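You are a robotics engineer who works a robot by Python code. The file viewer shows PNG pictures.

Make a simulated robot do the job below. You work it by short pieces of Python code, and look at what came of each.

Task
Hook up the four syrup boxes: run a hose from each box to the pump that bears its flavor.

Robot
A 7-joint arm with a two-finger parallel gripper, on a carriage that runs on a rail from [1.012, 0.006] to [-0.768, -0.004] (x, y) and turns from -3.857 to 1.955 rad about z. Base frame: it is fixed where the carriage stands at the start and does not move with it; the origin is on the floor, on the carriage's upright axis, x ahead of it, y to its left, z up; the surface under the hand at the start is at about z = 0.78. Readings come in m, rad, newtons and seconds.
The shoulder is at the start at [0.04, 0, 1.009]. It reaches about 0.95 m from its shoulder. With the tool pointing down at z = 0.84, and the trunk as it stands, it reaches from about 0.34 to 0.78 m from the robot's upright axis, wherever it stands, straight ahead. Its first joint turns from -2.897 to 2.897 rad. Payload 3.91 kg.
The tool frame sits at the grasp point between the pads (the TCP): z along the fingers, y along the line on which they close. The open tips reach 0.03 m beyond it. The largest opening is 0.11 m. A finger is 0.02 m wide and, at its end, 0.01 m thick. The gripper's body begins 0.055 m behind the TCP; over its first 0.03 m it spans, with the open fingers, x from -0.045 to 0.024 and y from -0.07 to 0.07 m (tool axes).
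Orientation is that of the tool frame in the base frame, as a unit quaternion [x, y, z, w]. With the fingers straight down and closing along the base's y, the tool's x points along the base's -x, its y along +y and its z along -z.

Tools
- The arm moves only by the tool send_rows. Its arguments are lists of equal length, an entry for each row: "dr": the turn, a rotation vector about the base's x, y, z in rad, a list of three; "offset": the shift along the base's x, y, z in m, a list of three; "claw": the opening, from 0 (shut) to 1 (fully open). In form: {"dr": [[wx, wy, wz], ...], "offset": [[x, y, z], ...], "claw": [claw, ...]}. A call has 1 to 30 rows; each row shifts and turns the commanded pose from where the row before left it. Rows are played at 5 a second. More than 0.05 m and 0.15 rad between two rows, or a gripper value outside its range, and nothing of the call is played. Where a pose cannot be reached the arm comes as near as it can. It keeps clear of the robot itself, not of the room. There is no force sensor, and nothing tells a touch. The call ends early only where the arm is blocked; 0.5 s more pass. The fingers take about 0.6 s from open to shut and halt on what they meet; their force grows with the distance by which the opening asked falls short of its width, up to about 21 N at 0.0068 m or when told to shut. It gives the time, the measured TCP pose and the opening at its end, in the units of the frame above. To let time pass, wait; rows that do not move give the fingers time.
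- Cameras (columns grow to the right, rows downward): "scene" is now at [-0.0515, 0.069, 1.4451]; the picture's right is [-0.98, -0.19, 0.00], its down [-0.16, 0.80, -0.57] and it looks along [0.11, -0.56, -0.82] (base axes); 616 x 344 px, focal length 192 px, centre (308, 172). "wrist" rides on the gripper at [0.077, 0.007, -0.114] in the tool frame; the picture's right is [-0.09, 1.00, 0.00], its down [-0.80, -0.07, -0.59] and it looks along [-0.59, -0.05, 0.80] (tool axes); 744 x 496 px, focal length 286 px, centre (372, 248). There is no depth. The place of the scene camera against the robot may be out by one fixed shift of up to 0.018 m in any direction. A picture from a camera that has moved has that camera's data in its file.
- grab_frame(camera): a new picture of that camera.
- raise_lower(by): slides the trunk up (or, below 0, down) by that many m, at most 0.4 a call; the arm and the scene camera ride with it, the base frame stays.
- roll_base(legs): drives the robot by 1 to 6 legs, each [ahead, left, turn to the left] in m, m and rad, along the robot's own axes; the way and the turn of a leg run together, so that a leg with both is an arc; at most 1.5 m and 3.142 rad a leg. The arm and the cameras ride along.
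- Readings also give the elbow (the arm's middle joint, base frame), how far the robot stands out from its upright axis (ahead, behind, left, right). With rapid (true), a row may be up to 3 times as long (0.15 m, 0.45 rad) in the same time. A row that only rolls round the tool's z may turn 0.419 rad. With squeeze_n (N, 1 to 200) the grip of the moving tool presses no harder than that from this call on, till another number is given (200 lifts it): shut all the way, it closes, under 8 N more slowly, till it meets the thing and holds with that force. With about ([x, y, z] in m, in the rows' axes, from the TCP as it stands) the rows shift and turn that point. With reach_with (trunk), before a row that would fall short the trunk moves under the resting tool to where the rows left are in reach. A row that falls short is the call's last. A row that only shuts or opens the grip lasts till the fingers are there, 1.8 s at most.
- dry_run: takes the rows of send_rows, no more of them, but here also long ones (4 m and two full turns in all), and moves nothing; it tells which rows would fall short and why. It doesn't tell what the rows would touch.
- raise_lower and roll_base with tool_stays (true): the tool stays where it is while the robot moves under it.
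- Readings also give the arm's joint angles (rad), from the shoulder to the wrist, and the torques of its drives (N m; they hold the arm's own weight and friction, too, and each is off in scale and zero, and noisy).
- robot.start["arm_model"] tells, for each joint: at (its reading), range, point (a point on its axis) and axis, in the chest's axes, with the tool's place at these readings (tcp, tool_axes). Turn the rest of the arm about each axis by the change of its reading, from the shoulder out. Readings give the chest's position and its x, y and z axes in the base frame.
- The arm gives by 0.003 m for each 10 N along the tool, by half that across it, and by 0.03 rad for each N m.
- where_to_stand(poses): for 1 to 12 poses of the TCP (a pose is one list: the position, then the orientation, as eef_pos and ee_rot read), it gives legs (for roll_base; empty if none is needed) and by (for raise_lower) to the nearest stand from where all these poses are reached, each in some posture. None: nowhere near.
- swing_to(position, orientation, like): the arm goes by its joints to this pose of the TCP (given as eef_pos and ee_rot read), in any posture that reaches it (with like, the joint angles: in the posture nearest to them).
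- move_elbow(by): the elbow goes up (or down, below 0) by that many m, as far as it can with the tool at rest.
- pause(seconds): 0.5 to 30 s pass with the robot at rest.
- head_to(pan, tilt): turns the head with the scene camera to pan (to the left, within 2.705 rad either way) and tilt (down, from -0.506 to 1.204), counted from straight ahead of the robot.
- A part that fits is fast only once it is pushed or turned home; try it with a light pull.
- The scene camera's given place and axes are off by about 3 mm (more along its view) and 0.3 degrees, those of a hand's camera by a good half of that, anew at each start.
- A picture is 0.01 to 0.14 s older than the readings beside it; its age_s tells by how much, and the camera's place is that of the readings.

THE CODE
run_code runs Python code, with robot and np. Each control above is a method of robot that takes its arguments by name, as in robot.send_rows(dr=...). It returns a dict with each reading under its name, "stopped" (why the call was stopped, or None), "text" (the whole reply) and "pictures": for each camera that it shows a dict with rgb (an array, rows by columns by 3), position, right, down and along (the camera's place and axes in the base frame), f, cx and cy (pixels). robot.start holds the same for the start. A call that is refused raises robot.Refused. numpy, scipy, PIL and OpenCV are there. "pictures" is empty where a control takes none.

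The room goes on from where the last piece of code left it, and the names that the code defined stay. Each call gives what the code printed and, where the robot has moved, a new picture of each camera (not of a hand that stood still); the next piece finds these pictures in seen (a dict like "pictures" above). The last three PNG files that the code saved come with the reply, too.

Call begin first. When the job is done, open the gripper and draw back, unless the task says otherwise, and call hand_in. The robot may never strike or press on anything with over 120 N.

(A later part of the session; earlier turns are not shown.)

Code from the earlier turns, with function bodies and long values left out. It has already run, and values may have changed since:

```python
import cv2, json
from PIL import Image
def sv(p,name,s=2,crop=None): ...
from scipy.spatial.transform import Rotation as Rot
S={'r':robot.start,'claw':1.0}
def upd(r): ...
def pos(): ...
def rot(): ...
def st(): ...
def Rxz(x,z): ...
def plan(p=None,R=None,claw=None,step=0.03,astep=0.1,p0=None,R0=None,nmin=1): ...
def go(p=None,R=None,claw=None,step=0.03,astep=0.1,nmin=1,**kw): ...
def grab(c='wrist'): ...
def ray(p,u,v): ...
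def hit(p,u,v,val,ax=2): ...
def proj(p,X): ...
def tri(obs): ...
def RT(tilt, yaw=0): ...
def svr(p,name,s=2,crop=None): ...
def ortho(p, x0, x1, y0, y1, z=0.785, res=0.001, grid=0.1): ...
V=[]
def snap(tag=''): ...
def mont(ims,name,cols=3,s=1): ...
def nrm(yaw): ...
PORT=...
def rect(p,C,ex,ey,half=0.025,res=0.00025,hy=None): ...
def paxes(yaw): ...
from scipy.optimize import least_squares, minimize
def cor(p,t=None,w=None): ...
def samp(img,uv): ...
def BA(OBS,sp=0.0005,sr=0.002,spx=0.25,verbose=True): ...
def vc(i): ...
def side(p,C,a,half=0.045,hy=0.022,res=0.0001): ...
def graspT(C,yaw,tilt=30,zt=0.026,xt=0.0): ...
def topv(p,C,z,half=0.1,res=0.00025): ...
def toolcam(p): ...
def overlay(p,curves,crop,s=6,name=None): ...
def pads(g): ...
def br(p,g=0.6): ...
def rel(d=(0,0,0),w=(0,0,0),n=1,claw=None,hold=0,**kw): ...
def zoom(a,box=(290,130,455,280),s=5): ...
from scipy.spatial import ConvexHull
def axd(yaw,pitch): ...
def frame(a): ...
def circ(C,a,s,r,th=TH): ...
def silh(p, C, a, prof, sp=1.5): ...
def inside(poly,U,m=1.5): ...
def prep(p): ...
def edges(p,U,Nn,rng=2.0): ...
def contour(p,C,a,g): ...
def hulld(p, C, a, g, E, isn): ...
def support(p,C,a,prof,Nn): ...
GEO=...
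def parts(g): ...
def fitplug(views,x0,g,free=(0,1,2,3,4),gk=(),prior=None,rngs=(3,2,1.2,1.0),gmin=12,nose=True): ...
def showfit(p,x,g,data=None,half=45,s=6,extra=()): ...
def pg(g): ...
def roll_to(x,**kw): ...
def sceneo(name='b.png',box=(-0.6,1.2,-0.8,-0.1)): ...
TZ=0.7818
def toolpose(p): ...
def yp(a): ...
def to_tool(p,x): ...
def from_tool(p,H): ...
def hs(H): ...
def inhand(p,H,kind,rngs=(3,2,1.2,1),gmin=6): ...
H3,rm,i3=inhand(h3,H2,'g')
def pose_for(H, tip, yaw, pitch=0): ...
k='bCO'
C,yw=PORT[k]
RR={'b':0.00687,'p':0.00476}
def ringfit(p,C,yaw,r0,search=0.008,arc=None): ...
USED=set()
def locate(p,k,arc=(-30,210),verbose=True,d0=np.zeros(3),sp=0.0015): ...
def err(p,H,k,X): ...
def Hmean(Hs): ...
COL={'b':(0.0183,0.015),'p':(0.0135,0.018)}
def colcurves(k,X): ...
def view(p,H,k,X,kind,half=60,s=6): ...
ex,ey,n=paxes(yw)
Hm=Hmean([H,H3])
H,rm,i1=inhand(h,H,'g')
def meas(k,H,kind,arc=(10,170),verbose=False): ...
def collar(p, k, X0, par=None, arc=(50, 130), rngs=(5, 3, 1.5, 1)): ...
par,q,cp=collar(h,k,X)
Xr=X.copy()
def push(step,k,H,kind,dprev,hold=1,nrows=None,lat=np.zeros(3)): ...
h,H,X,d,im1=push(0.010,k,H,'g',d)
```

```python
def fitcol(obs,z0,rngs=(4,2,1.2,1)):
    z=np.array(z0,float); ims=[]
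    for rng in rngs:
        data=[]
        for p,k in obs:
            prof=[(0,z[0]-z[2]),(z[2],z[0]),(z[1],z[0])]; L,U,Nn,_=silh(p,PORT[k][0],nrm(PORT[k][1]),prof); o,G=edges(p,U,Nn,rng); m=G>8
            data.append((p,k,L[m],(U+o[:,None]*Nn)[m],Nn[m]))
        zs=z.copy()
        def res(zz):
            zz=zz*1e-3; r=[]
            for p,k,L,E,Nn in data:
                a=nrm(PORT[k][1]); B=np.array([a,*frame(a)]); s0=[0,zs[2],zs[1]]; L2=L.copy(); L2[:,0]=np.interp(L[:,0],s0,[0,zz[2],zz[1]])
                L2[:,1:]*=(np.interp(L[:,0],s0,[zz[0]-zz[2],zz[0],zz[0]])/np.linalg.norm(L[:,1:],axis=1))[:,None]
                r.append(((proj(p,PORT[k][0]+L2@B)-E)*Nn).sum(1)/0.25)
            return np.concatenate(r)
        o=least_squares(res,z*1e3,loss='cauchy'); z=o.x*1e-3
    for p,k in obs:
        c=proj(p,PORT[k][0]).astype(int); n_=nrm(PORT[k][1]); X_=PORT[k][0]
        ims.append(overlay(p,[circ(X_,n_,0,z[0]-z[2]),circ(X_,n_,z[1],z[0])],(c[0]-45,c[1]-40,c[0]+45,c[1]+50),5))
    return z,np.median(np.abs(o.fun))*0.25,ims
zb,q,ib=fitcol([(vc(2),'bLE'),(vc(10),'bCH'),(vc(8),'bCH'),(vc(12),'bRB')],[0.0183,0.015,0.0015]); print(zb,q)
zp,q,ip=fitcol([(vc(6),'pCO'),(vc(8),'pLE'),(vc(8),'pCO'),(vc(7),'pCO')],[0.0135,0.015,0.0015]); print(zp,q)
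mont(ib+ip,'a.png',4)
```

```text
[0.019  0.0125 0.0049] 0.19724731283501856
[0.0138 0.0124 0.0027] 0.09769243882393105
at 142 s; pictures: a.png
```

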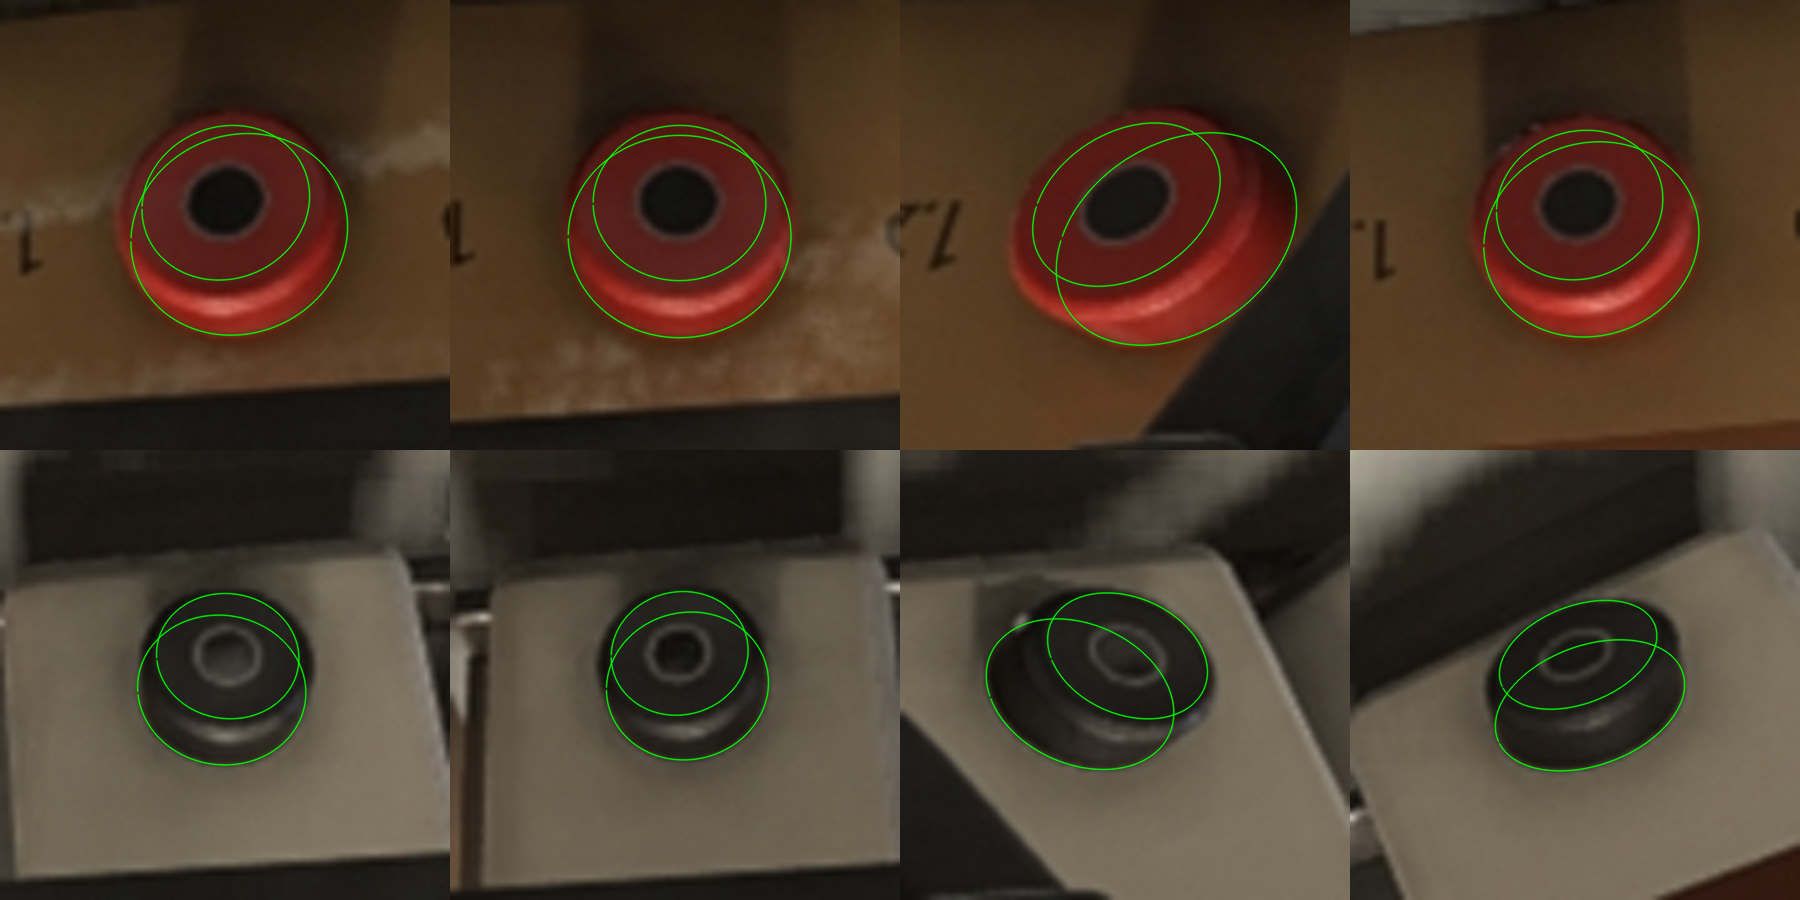

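```python
COL={'b':(0.019,0.0125),'p':(0.0138,0.0124)}
def freemask(p,H,kind):
    m=np.full((496,744),255,np.uint8); tc=toolcam(p)
    cv2.fillPoly(m,[np.array([[0,496],[110,365],[150,292],[600,268],[640,345],[744,470],[744,496]],np.int32)],0)
    g=GEO[kind]['R']
    for sg in(-1,1):
        pts=np.array([[x_,sg*y_,z_] for x_ in(-0.012,0.012) for y_,z_ in((g-0.0012,0.031),(g+0.013,0.031),(g-0.0012,-0.055),(g+0.022,-0.055),(g+0.019,0.01))])
        uv=proj(tc,pts); cv2.fillPoly(m,[np.round(uv[ConvexHull(uv).vertices]).astype(np.int32)],0)
    x=from_tool(p,H); c=cor(p)
    for nm in('body','nose'):
        pl=np.round(silh(c,x[:3],axd(x[3],x[4]),parts(GEO[kind])[nm])[3]-0.5).astype(np.int32); cv2.fillPoly(m,[pl],0); cv2.polylines(m,[pl],True,0,4)
    m[:190]=0
    return m
def surf(k):
    ex,ey,n=paxes(PORT[k][1]); Rc,Lc=COL[k[0]]; pts=[]; r=0.0005
    A,B=np.meshgrid(np.arange(-Rc,Rc,r),np.arange(-Rc,0,r)); m=np.hypot(A,B)<Rc; rr=np.hypot(A,B)[m]
    pts.append(A[m][:,None]*ex+B[m][:,None]*ey+np.clip(rr-(Rc-0.0025),0,1)[:,None]**2/0.0025*n)
    T,Sx=np.meshgrid(np.radians(np.arange(25,156,2)),np.arange(0.0025,Lc,0.001)); pts.append(Rc*(np.cos(T).ravel()[:,None]*ex-np.sin(T).ravel()[:,None]*ey)+Sx.ravel()[:,None]*n)
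    A,B=np.meshgrid(np.arange(-Rc,Rc,r),np.arange(-Rc-0.005,-0.008,r)); m=(np.hypot(A,B)>Rc)&(np.hypot(A,B)<Rc+0.004); pts.append(A[m][:,None]*ex+B[m][:,None]*ey+Lc*n)
    P1=np.concatenate(pts)
    if k[0]=='b':
        A,B=np.meshgrid(np.r_[np.arange(-0.088,-0.03,0.0007),np.arange(0.03,0.088,0.0007)],np.arange(-0.015,0.015,0.0007)); P2=A.ravel()[:,None]*ex+B.ravel()[:,None]*ey+0.0135*n
    else:
        P2=[]
        for kk in PORT:
            if kk!=k and kk[0]=='p' and kk not in USED and abs(PORT[kk][0][0]-PORT[k][0][0])<0.19:
                A,B=np.meshgrid(np.arange(-0.016,0.016,0.0006),np.arange(-0.016,0.016,0.0006)); m=np.hypot(A,B)<0.0125
                P2.append(PORT[kk][0]-PORT[k][0]+A[m][:,None]*ex+B[m][:,None]*ey)
        P2=np.concatenate(P2) if P2 else np.zeros((0,3))
    return P1,P2
def track(ref,p,H,k,kind,guesses):
    pr,Hr,Xr=ref; cr,c=cor(pr),cor(p); P1,P2=surf(k); ex,ey,n=paxes(PORT[k][1]); mr,m=freemask(pr,Hr,kind),freemask(p,H,kind)
    def ok(cc,mm,W):
        uv=np.floor(proj(cc,W)).astype(int); i=(uv[:,0]>=0)&(uv[:,0]<744)&(uv[:,1]>=0)&(uv[:,1]<496); r=np.zeros(len(W),bool); r[i]=mm[uv[i,1],uv[i,0]]>0; return r
    def col(pp,cc,W): uv=proj(cc,W); return np.stack([samp(s_,uv) for s_ in prep(pp)],1)
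    def nz(I): I=I-I.mean(0); return I/np.sqrt((I**2).mean()+1e-9)
    def setup(X):
        gs=[]
        for Pn in (P1,P2[P2@ex<0],P2[P2@ex>=0]):
            if len(Pn)==0: continue
            v=ok(cr,mr,Xr+Pn)&ok(c,m,X+Pn)
            if v.sum()>100: gs.append((Pn[v],nz(col(pr,cr,Xr+Pn[v]))))
        return gs
    def cost(X,gs): return np.concatenate([((nz(col(p,c,X+Pn))-I0)/np.sqrt(I0.size)).ravel() for Pn,I0 in gs])
    sc=[(np.mean([np.sum(cost(X,[g_])**2) for g_ in setup(X)] or [9]),i) for i,X in enumerate(guesses)]; X=guesses[min(sc)[1]]
    for it in range(2):
        gs=setup(X); X0=X.copy(); wz=0.03 if len(gs)>1 else 1.0
        o=least_squares(lambda z:np.r_[cost(X0+z*1e-3,gs),wz*(X0[2]+z[2]*1e-3-guesses[0][2])*1e3],np.zeros(3),diff_step=None); X=X0+o.x*1e-3
    return X,[round(float(np.sum(cost(X,[g_])**2)),2) for g_ in gs]
def tipof(p,H): x=from_tool(p,H); return x[:3]+0.03*axd(x[3],x[4])
href=V[-2]; Href,_,_=inhand(href,H,'g'); REF=(href,Href,Xr); err(href,Href,k,Xr)
for pp in V[-6:]:
    Hh,_,_=inhand(pp,H,'g'); tp=tipof(pp,Hh)
    X,q=track(REF,pp,Hh,k,'g',[tp+s_*1e-3*n+t_*1e-3*ex for s_ in range(0,28,2) for t_ in(-1.5,0,1.5)]); print(pp['id'],q,end=''); err(pp,Hh,k,X)
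im=h['rgb'].copy(); im[freemask(h,H,'g')==0]//=3; sv(im[150:320,200:560],'a.png',4)
```

```text
port-tip: along 13.72 side 0.07 up -0.29 mm; yaw err -0.58 pitch 0.49
32 [0.01, 0.03, 0.21]  port-tip: along 25.53 side -0.53 up 0.92 mm; yaw err -0.67 pitch 0.47
33 [0.01, 0.01, 0.03]  port-tip: along 13.40 side 1.39 up -0.39 mm; yaw err -0.58 pitch 0.50
34 [0.01, 0.02, 0.05]  port-tip: along 13.69 side 1.10 up -0.45 mm; yaw err -0.55 pitch 0.51
35 [0.0, 0.01, 0.02]  port-tip: along 13.84 side 0.04 up -0.25 mm; yaw err -0.65 pitch 0.51
36 [0.0, 0.0, 0.0]  port-tip: along 13.72 side 0.07 up -0.29 mm; yaw err -0.58 pitch 0.49
37 [0.03, 0.02, 0.07]  port-tip: along 3.97 side -0.67 up 0.26 mm; yaw err -0.51 pitch 0.37
at 142 s; pictures: a.png
```

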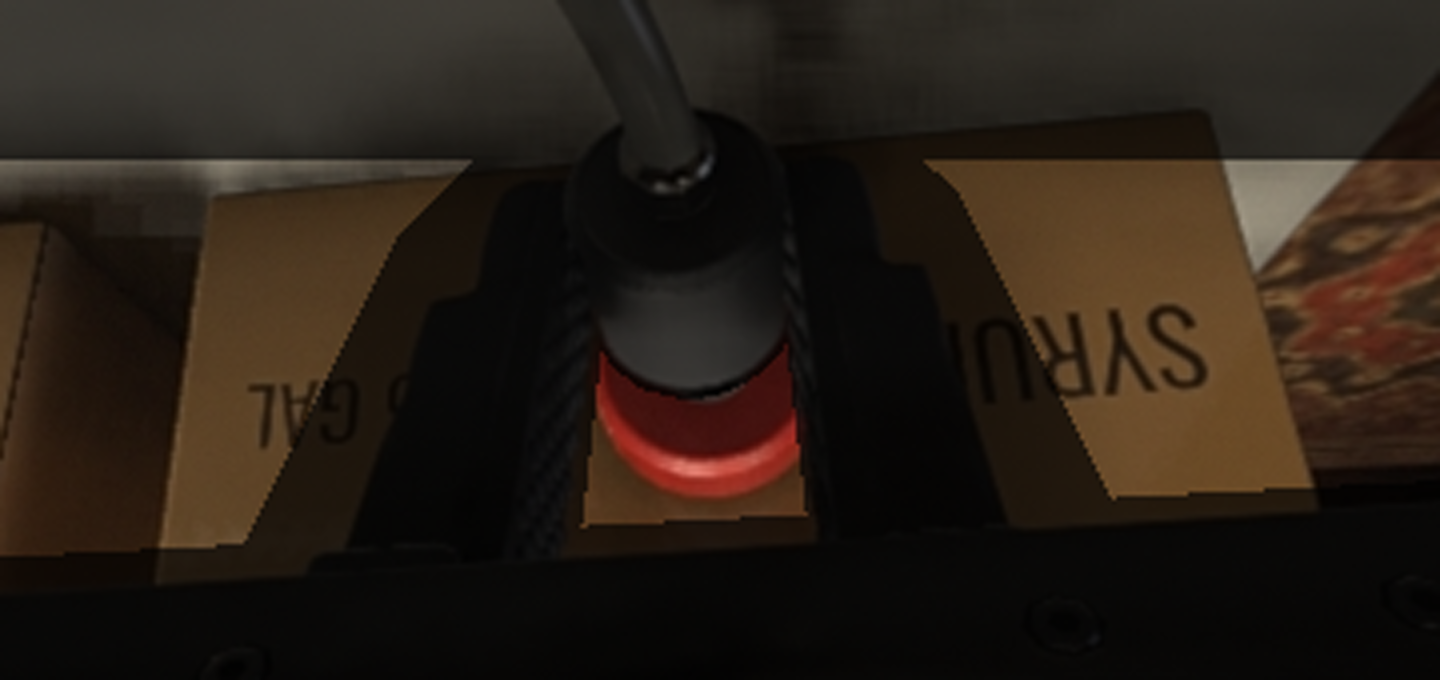

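```python
def push(step,k,H,kind,dprev,hold=1,nrows=None,lat=np.zeros(3),**kw):
    ex,ey,n=paxes(PORT[k][1]); rel(step*n+lat,n=nrows or max(1,int(abs(step)/0.002+0.5)),hold=hold,**kw)
    h=snap(k); H2,rm,i1=inhand(h,H,kind); tp=tipof(h,H2); b=tp+dprev-lat
    X,q=track(REF,h,H2,k,kind,[b-f*step*n+t_*1e-3*ex for f in (1,0.75,0.5,0.25,0) for t_ in(0,-1.2,1.2)])
    print('step %.1f'%(step*1e3),hs(H2),'rm %.2f'%rm,q,'eef',S['r']['eef_pos'],'T',S['r']['joint torques'],'Xoff',((X-PORT[k][0])*1e3).round(1)); d,x=err(h,H2,k,X)
    return h,H2,X,d,zoom(h,(310,160,435,295),4)
d=X-tipof(h,H); ims=[]
h,H,X,d,im=push(0.002,k,H,'g',d,lat=d-(d@n)*n); ims.append(im)
h,H,X,d,im=push(0.004,k,H,'g',d,lat=0.7*(d-(d@n)*n)); ims.append(im)
h,H,X,d,im=push(0.004,k,H,'g',d); ims.append(im)
mont(ims,'a.png',3)
```

```text
step 2.0 C(mm) [-0.96  0.08 22.89] tilt 29.85 side 0.47 tip [-26.98   0.33  37.82] rm 0.09 [0.02, 0.02, 0.06] eef [0.9835, -0.5803, 0.8512] T [0.36, -24.48, -6.55, -5.36, 0.09, -0.61, -0.14] Xoff [-0.2 -0.4 -0.5]
  port-tip: along 2.09 side 0.06 up -0.23 mm; yaw err -0.51 pitch 0.38
step 4.0 C(mm) [-0.54  0.12 22.27] tilt 30.04 side 0.40 tip [-26.51   0.33  37.29] rm 0.07 [0.04, 0.02, 0.04] eef [0.9836, -0.5832, 0.8521] T [-0.35, -24.88, -6.92, -4.91, 0.05, -0.68, -0.05] Xoff [-0.8  0.7 -0.1]
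  port-tip: along -1.33 side 0.05 up -0.93 mm; yaw err -0.48 pitch 0.11
step 4.0 C(mm) [-0.4   0.14 22.08] tilt 30.06 side 0.35 tip [-26.36   0.32  37.11] rm 0.06 [0.04, 0.02, 0.05] eef [0.9831, -0.5858, 0.8517] T [1.7, -24.72, -7.51, -6.17, -0.06, -1.23, -0.11] Xoff [-1.3 -0.2 -0.5]
  port-tip: along -3.31 side 0.06 up -0.97 mm; yaw err -0.44 pitch 0.00
at 144 s; pictures: scene, wrist, a.png
```

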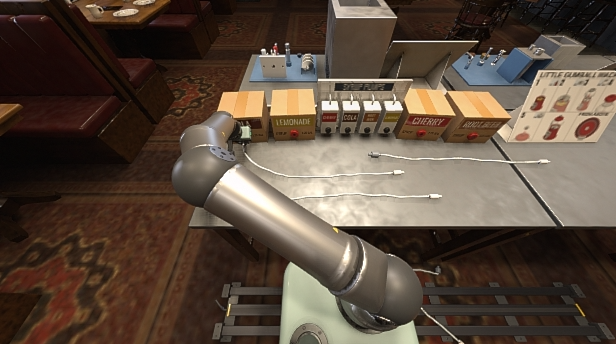

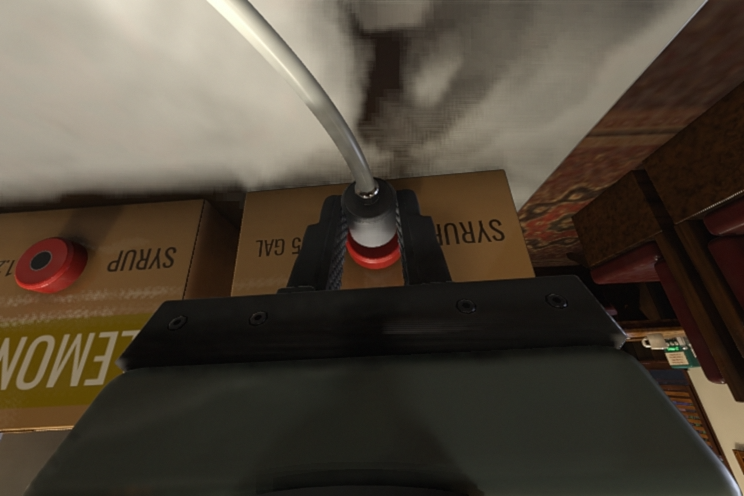

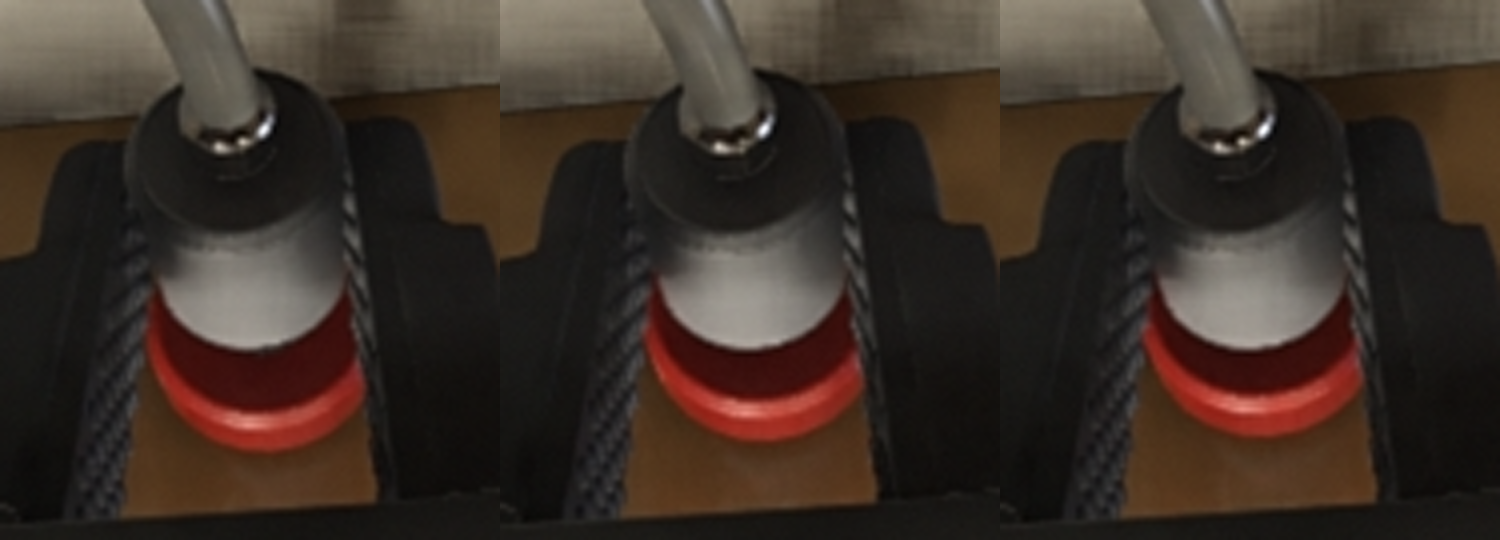

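```python
AM=robot.start['arm_model']
def fk(J):
    pts=[np.array(p_,float) for p_ in AM['point']]+[np.array(AM['tcp'],float)]; ax=[np.array(a_,float)/np.linalg.norm(a_) for a_ in AM['axis']]; T=np.array(AM['tool_axes']).T
    for i in range(7):
        R_=Rot.from_rotvec(ax[i]*(J[i]-AM['at'][i]))
        for j in range(i+1,8): pts[j]=pts[i]+R_.apply(pts[j]-pts[i])
        for j in range(i+1,7): ax[j]=R_.apply(ax[j])
        T=R_.as_matrix()@T
    return np.array(pts),np.array(ax),T
def world(r=None):
    r=r or S['r']; pts,ax,T=fk(r['joint angles']); A=np.array(r['chest axes']).T
    return pts@A.T+r['chest position'],ax@A.T,A@T
def force(T0,r=None):
    r=r or S['r']; pts,ax,T=world(r); tip=pts[7]+T@np.array([-0.02,0,0.035])
    Jv=np.cross(ax,tip-pts[:7]); w_=1/np.array([0.35,0.5,0.35,0.3,0.12,0.1,0.1])
    return np.linalg.lstsq(Jv*w_[:,None],(np.array(r['joint torques'])-T0)*w_,rcond=None)[0]
print(world()[0][7],pos())
T0=np.mean([[0.26,-24.05,-6.28,-5.17,0.02,-0.66,-0.12],[0.01,-24.6,-6.44,-5.05,0.13,-0.65,-0.13],[-0.01,-24.81,-6.58,-4.85,0.08,-0.66,-0.12],[0.36,-24.48,-6.55,-5.36,0.09,-0.61,-0.14]],0)
print('F on world',force(T0))
h,H,X,d,im=push(0.003,k,H,'g',d); print('F',force(T0)); Image.fromarray(im).save('a.png')
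```

```text
[ 0.9853 -0.5852  0.8509] [ 0.9831 -0.5858  0.8517]
F on world [ 0.3943 -3.3612  0.1398]
step 3.0 C(mm) [-0.49  0.12 22.2 ] tilt 30.05 side 0.36 tip [-26.46   0.31  37.22] rm 0.08 [0.05, 0.02, 0.05] eef [0.9835, -0.5891, 0.8506] T [0.65, -25.76, -7.38, -6.04, 0.06, -1.44, -0.14] Xoff [-1.5  0.  -0.5]
  port-tip: along -7.38 side 0.11 up -0.88 mm; yaw err -0.25 pitch 0.02
F [ 1.0876 -2.7656  1.1184]
at 145 s; pictures: scene, wrist, a.png
```

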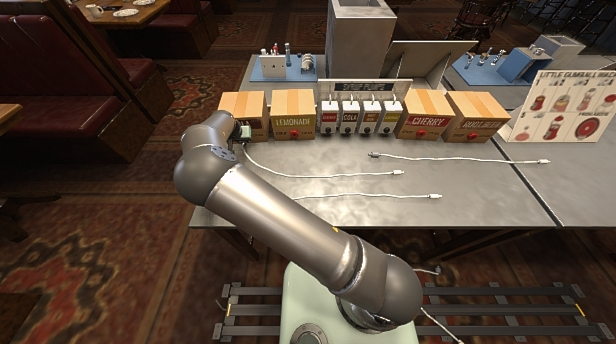

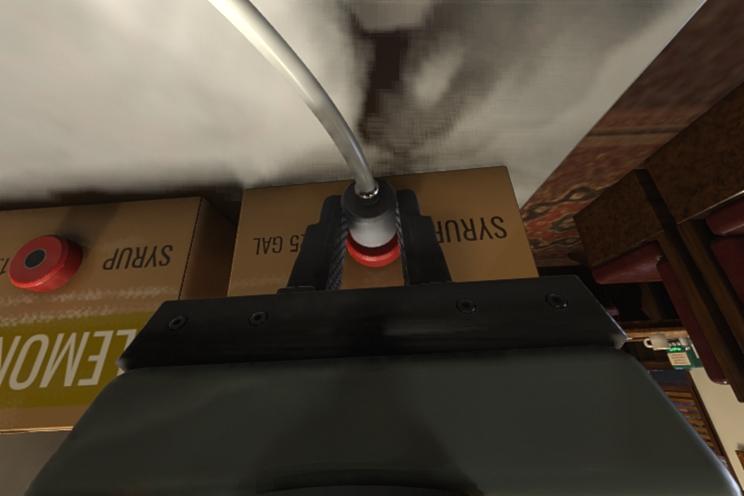

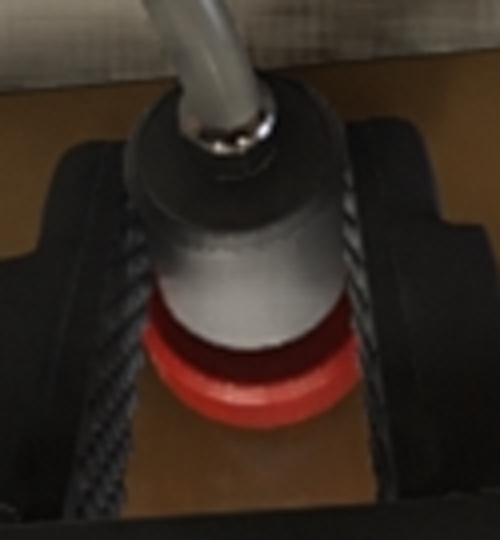

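```python
ims=[]
for i in range(6):
    h,H,X,d,im=push(0.0025,k,H,'g',d); F=force(T0); print('   F',F.round(1)); ims.append(im)
    if F@n>14: break
mont(ims,'a.png',3)
```

```text
step 2.5 C(mm) [-0.61  0.12 22.37] tilt 30.01 side 0.36 tip [-26.58   0.31  37.38] rm 0.07 [0.06, 0.02, 0.08] eef [0.9869, -0.5895, 0.8506] T [2.25, -25.65, -8.57, -6.25, -0.09, -1.78, -0.09] Xoff [-0.7  0.5 -0.3]
  port-tip: along -8.35 side 0.08 up -0.81 mm; yaw err -0.41 pitch -0.09
   F [ 0.4 -5.2  1.1]
step 2.5 C(mm) [-0.43  0.13 22.12] tilt 30.09 side 0.34 tip [-26.39   0.31  37.16] rm 0.08 [0.06, 0.02, 0.05] eef [0.9856, -0.5912, 0.852] T [3.14, -25.51, -9.62, -6.94, -0.23, -2.41, -0.13] Xoff [-0.6  0.4 -0.9]
  port-tip: along -9.10 side 0.08 up -0.87 mm; yaw err -0.33 pitch -0.48
   F [ 1.1 -8.5  0.9]
step 2.5 C(mm) [-0.44  0.12 22.16] tilt 30.12 side 0.26 tip [-26.39   0.25  37.22] rm 0.06 [0.06, 0.02, 0.05] eef [0.9863, -0.5928, 0.8516] T [3.24, -25.43, -8.72, -7.24, -0.01, -2.34, -0.16] Xoff [-0.1 -0.8  0.7]
  port-tip: along -11.84 side 0.09 up -0.82 mm; yaw err -0.08 pitch -0.39
   F [ 2.  -8.8 -0.2]
step 2.5 C(mm) [-0.74  0.07 22.61] tilt 30.01 side 0.26 tip [-26.72   0.21  37.61] rm 0.07 [0.06, 0.02, 0.07] eef [0.9858, -0.596, 0.8526] T [2.82, -26.03, -8.77, -7.69, 0.03, -2.7, -0.18] Xoff [-0.2 -1.3 -0.4]
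  port-tip: along -14.50 side 0.12 up -0.59 mm; yaw err 0.02 pitch -0.33
   F [ 3.  -9.7  0.2]
step 2.5 C(mm) [-0.64  0.11 22.5 ] tilt 29.81 side 0.17 tip [-26.67   0.2   37.41] rm 0.08 [0.06, 0.02, 0.07] eef [0.9859, -0.5962, 0.8526] T [4.98, -26.33, -10.65, -9.31, -0.11, -4.0, -0.15] Xoff [ 0.1 -0.5 -0.1]
  port-tip: along -14.40 side 0.11 up -0.64 mm; yaw err -0.05 pitch -0.32
   F [  4.6 -16.4  -0.1]
at 147 s; pictures: scene, wrist, a.png
```

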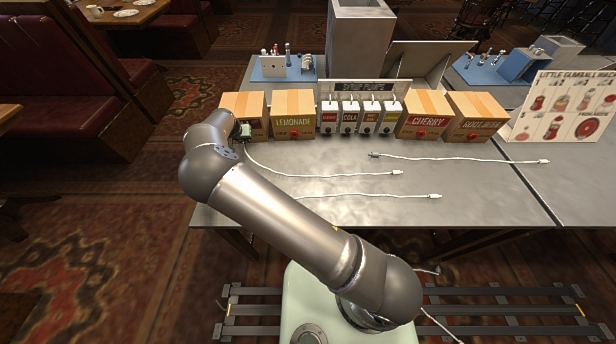

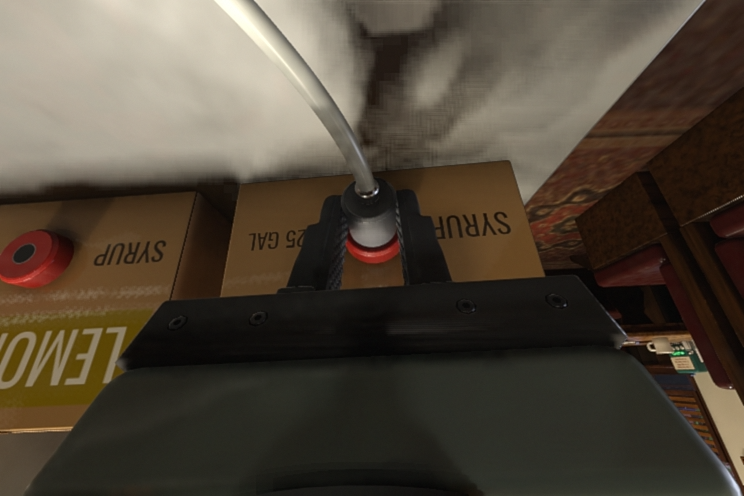

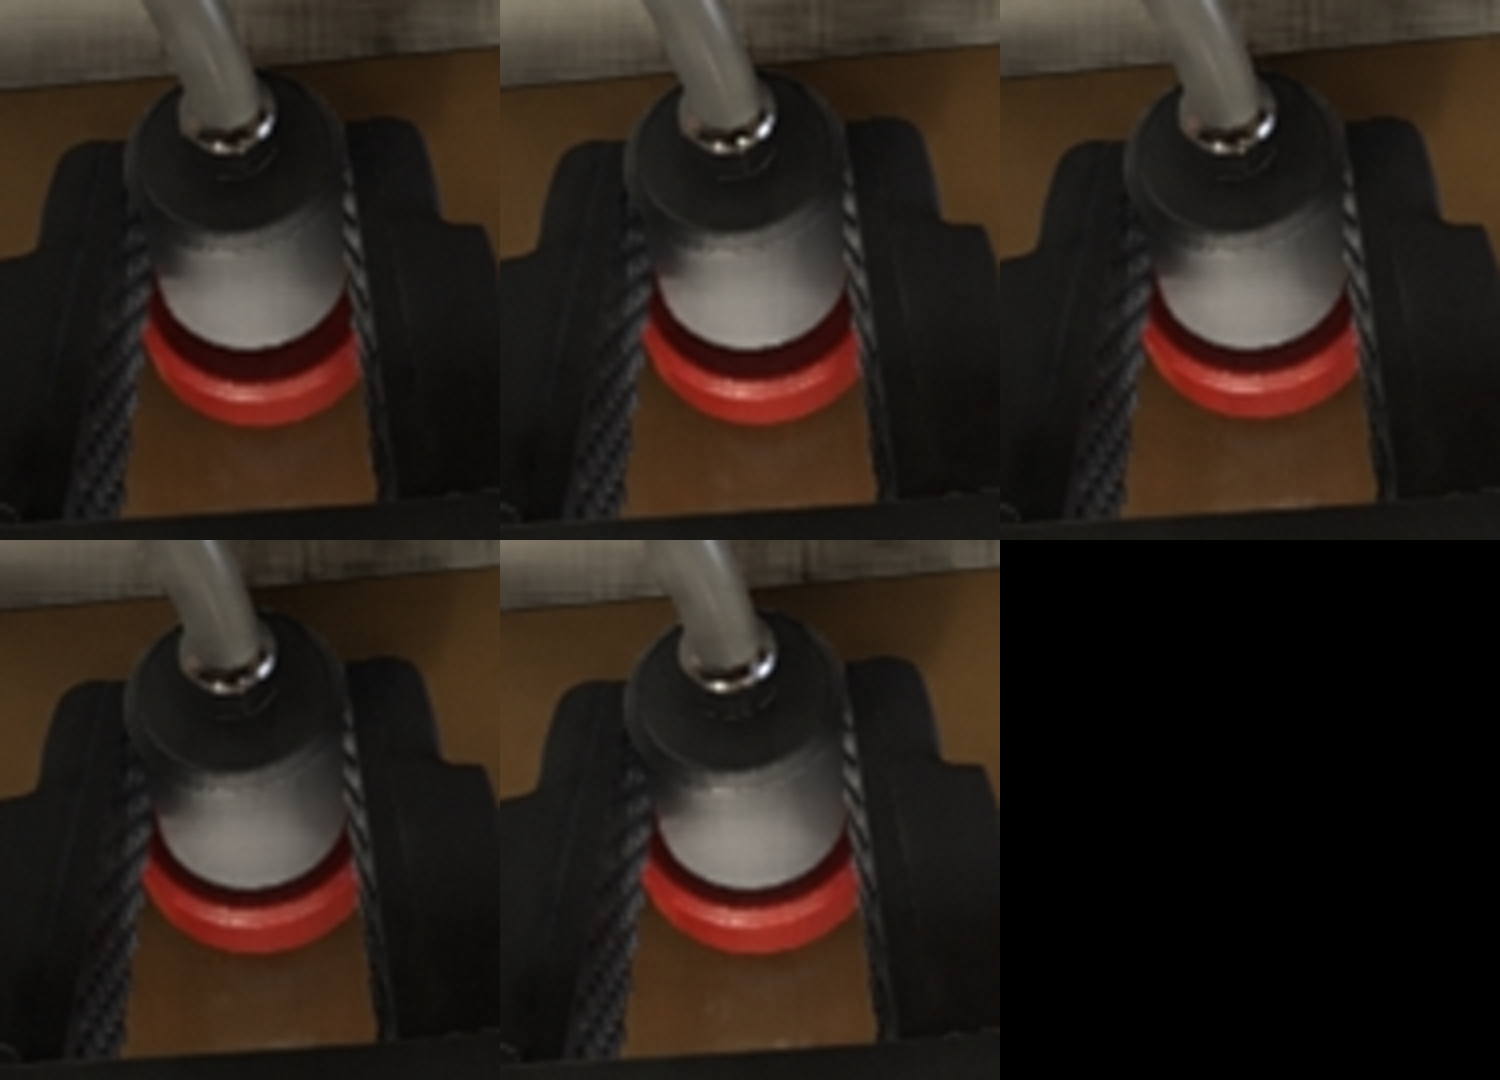

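```python
ims=[]
for s_ in (-0.005,-0.0015,-0.0015):
    h,H,X,d,im=push(s_,k,H,'g',d); F=force(T0); print('   F',F.round(1)); ims.append(im)
    if F@n<-4.5: break
mont(ims,'a.png',3)
```

```text
step -5.0 C(mm) [-0.56  0.1  22.4 ] tilt 29.67 side 0.25 tip [-26.62   0.23  37.25] rm 0.06 [0.07, 0.02, 0.07] eef [0.9857, -0.5961, 0.8524] T [2.05, -24.99, -8.22, -6.1, -0.07, -1.59, -0.07] Xoff [ 0.3 -1.1 -0.7]
  port-tip: along -14.28 side 0.15 up -0.72 mm; yaw err -0.19 pitch -0.03
   F [ 0.5 -4.8  0.4]
step -1.5 C(mm) [-0.56  0.12 22.38] tilt 29.70 side 0.15 tip [-26.62   0.2   37.24] rm 0.06 [0.06, 0.02, 0.05] eef [0.9857, -0.596, 0.8523] T [0.23, -24.75, -7.23, -5.29, -0.01, -0.78, -0.07] Xoff [-0.1 -0.3  0.4]
  port-tip: along -14.22 side 0.07 up -0.76 mm; yaw err -0.18 pitch 0.28
   F [-0.4 -0.2  1. ]
step -1.5 C(mm) [-0.54  0.12 22.37] tilt 29.73 side 0.14 tip [-26.59   0.2   37.25] rm 0.07 [0.06, 0.02, 0.06] eef [0.9857, -0.5959, 0.8522] T [-0.99, -24.55, -6.3, -4.65, 0.06, -0.28, -0.03] Xoff [-0.4 -1.4  0.2]
  port-tip: along -14.14 side 0.08 up -0.77 mm; yaw err -0.13 pitch 0.52
   F [-0.7  2.7  1. ]
at 149 s; pictures: scene, wrist, a.png
```

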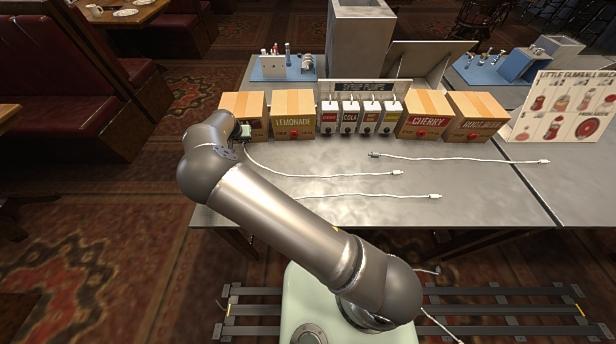

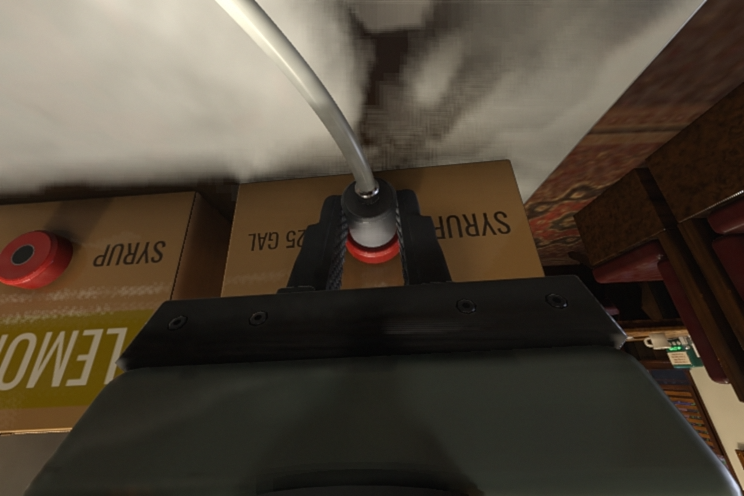

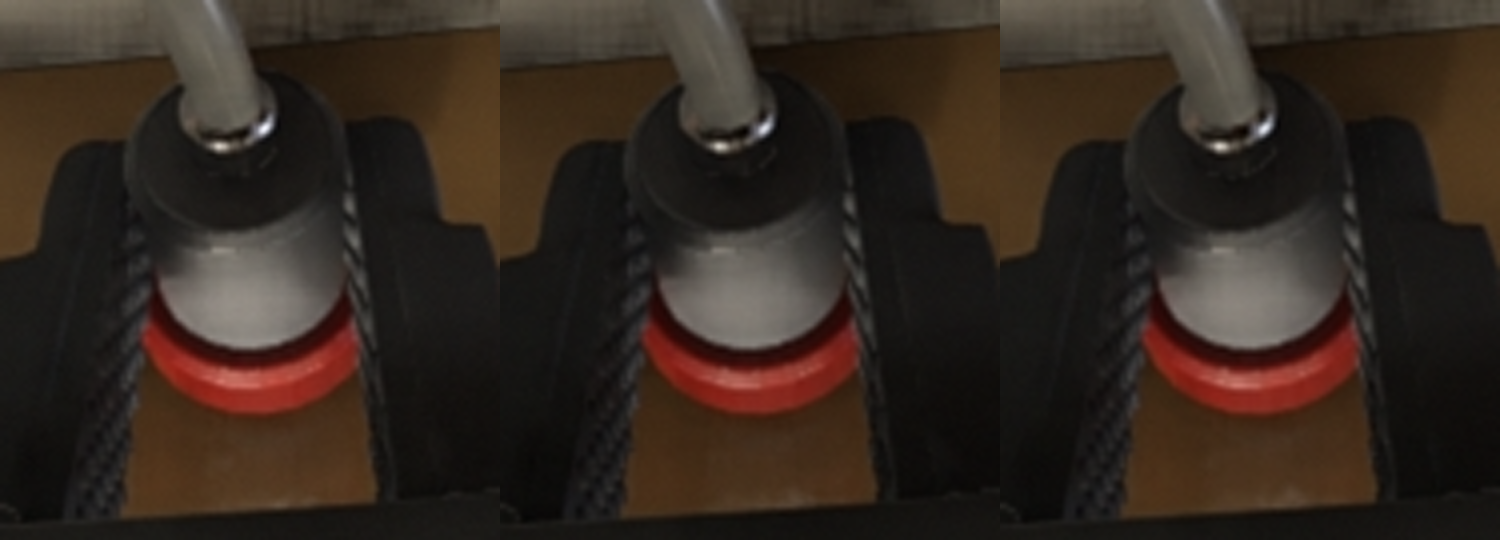

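```python
h,H,X,d,im=push(-0.002,k,H,'g',d); F=force(T0); print('   F',F.round(1))
if d@n<-0.0135:
    h,H,X,d,im=push(0.009,k,H,'g',d); F=force(T0); print('   F',F.round(1))
    h,H,X,d,im=push(-0.005,k,H,'g',d); F=force(T0); print('   F',F.round(1))
    rel(claw=0.05/0.11,hold=2); o1=snap()
    rel(-0.02*n+np.array([0,0,0.05]),n=3); USED.add(k)
    go([0.93,-0.56,0.93],RT(10,35),claw=1); o2=snap(); st()
    c=cor(o2); uv=proj(c,PORT[k][0]).astype(int); print(uv)
    x0=np.r_[PORT[k][0]-0.015*n,yw,0]; x,_,sd,rm,data=fitplug([c],x0,GEO['g'],nose=False,gmin=6); print((x-x0)*[1e3,1e3,1e3,1,1],rm)
    Image.fromarray(showfit(c,x,GEO['g'],None,half=60,s=7,extra=colcurves(k,PORT[k][0]))).save('a.png'); sceneo()
```

```text
step -2.0 C(mm) [-0.54  0.14 22.36] tilt 29.74 side 0.13 tip [-26.59   0.21  37.25] rm 0.08 [0.06, 0.02, 0.04] eef [0.9856, -0.5955, 0.8522] T [-1.89, -24.68, -5.19, -4.39, 0.16, 0.5, -0.07] Xoff [-0.5  0.   0.1]
  port-tip: along -14.07 side 0.08 up -0.78 mm; yaw err -0.13 pitch 0.77
   F [-1.4  6.7  1.7]
step 9.0 C(mm) [-0.85  0.07 22.79] tilt 29.63 side 0.21 tip [-26.92   0.18  37.62] rm 0.09 [0.06, 0.02, 0.06] eef [0.9858, -0.596, 0.8527] T [3.75, -25.8, -9.36, -6.89, -0.18, -2.58, -0.12] Xoff [ 0.2  0.3 -0.7]
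  port-tip: along -14.75 side 0.12 up -0.52 mm; yaw err -0.12 pitch 0.03
   F [ 1.4 -9.7  0.3]
step -5.0 C(mm) [-0.64  0.1  22.5 ] tilt 29.71 side 0.19 tip [-26.7    0.2   37.37] rm 0.09 [0.06, 0.02, 0.06] eef [0.9857, -0.5959, 0.8525] T [1.21, -24.68, -7.08, -5.73, 0.0, -1.0, -0.09] Xoff [-1.3 -0.5 -0.3]
  port-tip: along -14.38 side 0.11 up -0.67 mm; yaw err -0.14 pitch 0.20
   F [ 0.2 -2.1  0.1]
t 155.9 pos [0.9313, -0.5605, 0.93] q [0.46, 0.883, -0.04, 0.079] gap 0.1097 stop None
 J [-0.988, 0.796, -0.604, 1.351, 0.527, 0.965, -0.309] T [0.2, -23.07, -4.2, -6.67, 0.2, -0.12, -0.05] base [0.5476, 0.0007, -1.564] chest [0.5484, 0.0039, 1.0111] elbow [0.7813, -0.214, 1.2546]
[389 224]
[ 0.2856 -1.4696  0.2752 -0.1779  1.2392] 0.00527119886826602
at 156 s; pictures: scene, wrist, a.png, b.png
```

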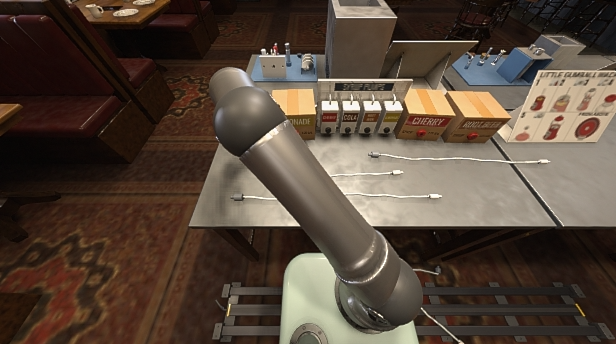

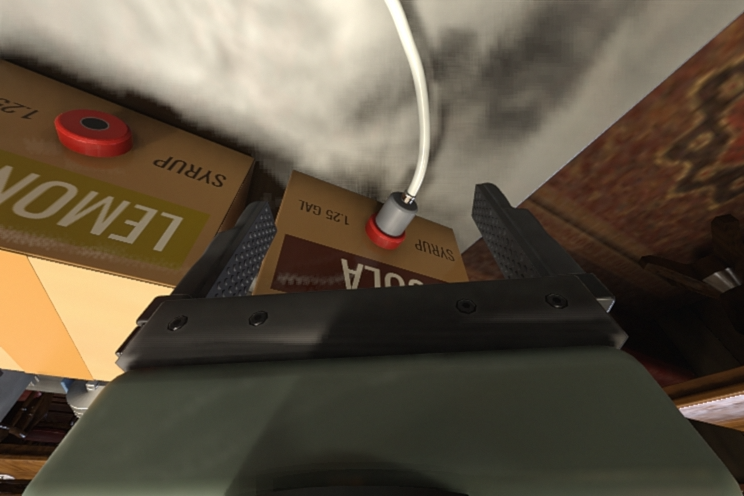

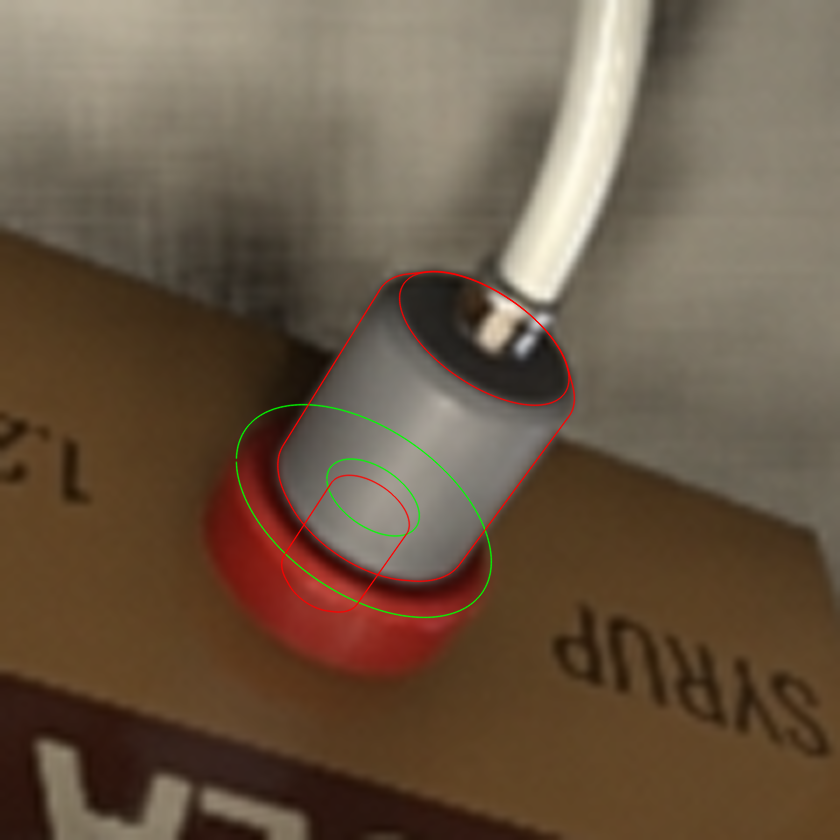

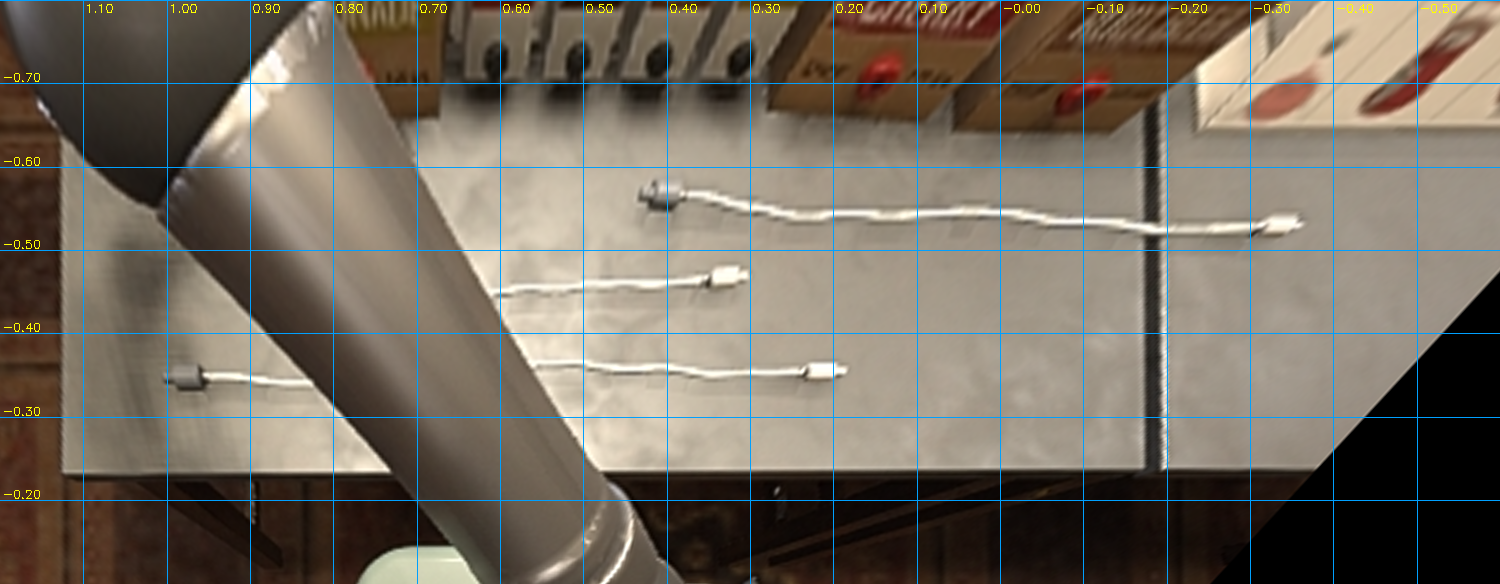

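```python
go([0.75,-0.48,1.02],RT(15,0)); go([0.3,-0.48,1.02],RT(15,-30),claw=0.036/0.11); upd(robot.move_elbow(by=0.1))
def hover(kind,xy,yaw,dz=0.06,claw=None,tilt=30,rngs=(10,6,4,2,1.2,1)):
    z=TZ+GEO[kind]['R']; p_,R_=graspT([xy[0],xy[1],z],yaw,tilt=tilt)
    go(p_+[0,0,dz],R_,claw=claw or (2*GEO[kind]['R']+0.017)/0.11); return snap()
def topview(p,xy,z,name='a.png',half=0.06):
    Image.fromarray(ortho(cor(p),xy[0]-half,xy[0]+half,xy[1]-half,xy[1]+half,z,0.00015,0.01)).save(name)
roll_to(0.8,tool_stays=True); st()
p=hover('w',[0.33,-0.468],-87); st(); topview(p,[0.33,-0.468],0.7915); sceneo()
```

```text
t 168.4 pos [0.2941, -0.4794, 1.0197] q [0.86, 0.494, -0.111, 0.065] gap 0.0355 stop None
 J [0.572, 0.73, -0.552, 1.182, 0.522, 1.112, -0.618] T [0.13, -23.12, -2.98, -6.91, 0.28, -0.26, -0.12] base [0.7954, 0.0013, -1.565] chest [0.7968, 0.0034, 1.0081] elbow [0.6341, -0.2588, 1.2718]
t 171.1 pos [0.3421, -0.4679, 0.8759] q [0.966, 0.026, -0.259, 0.007] gap 0.0355 stop None
 J [0.079, 0.92, -0.925, 1.66, 0.621, 0.508, 0.393] T [0.07, -21.7, -6.84, -4.55, -0.04, -0.59, -0.16] base [0.7954, 0.0013, -1.565] chest [0.7969, 0.0035, 1.0082] elbow [0.7448, -0.3493, 1.2231]
at 171 s; pictures: scene, wrist, a.png, b.png
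```

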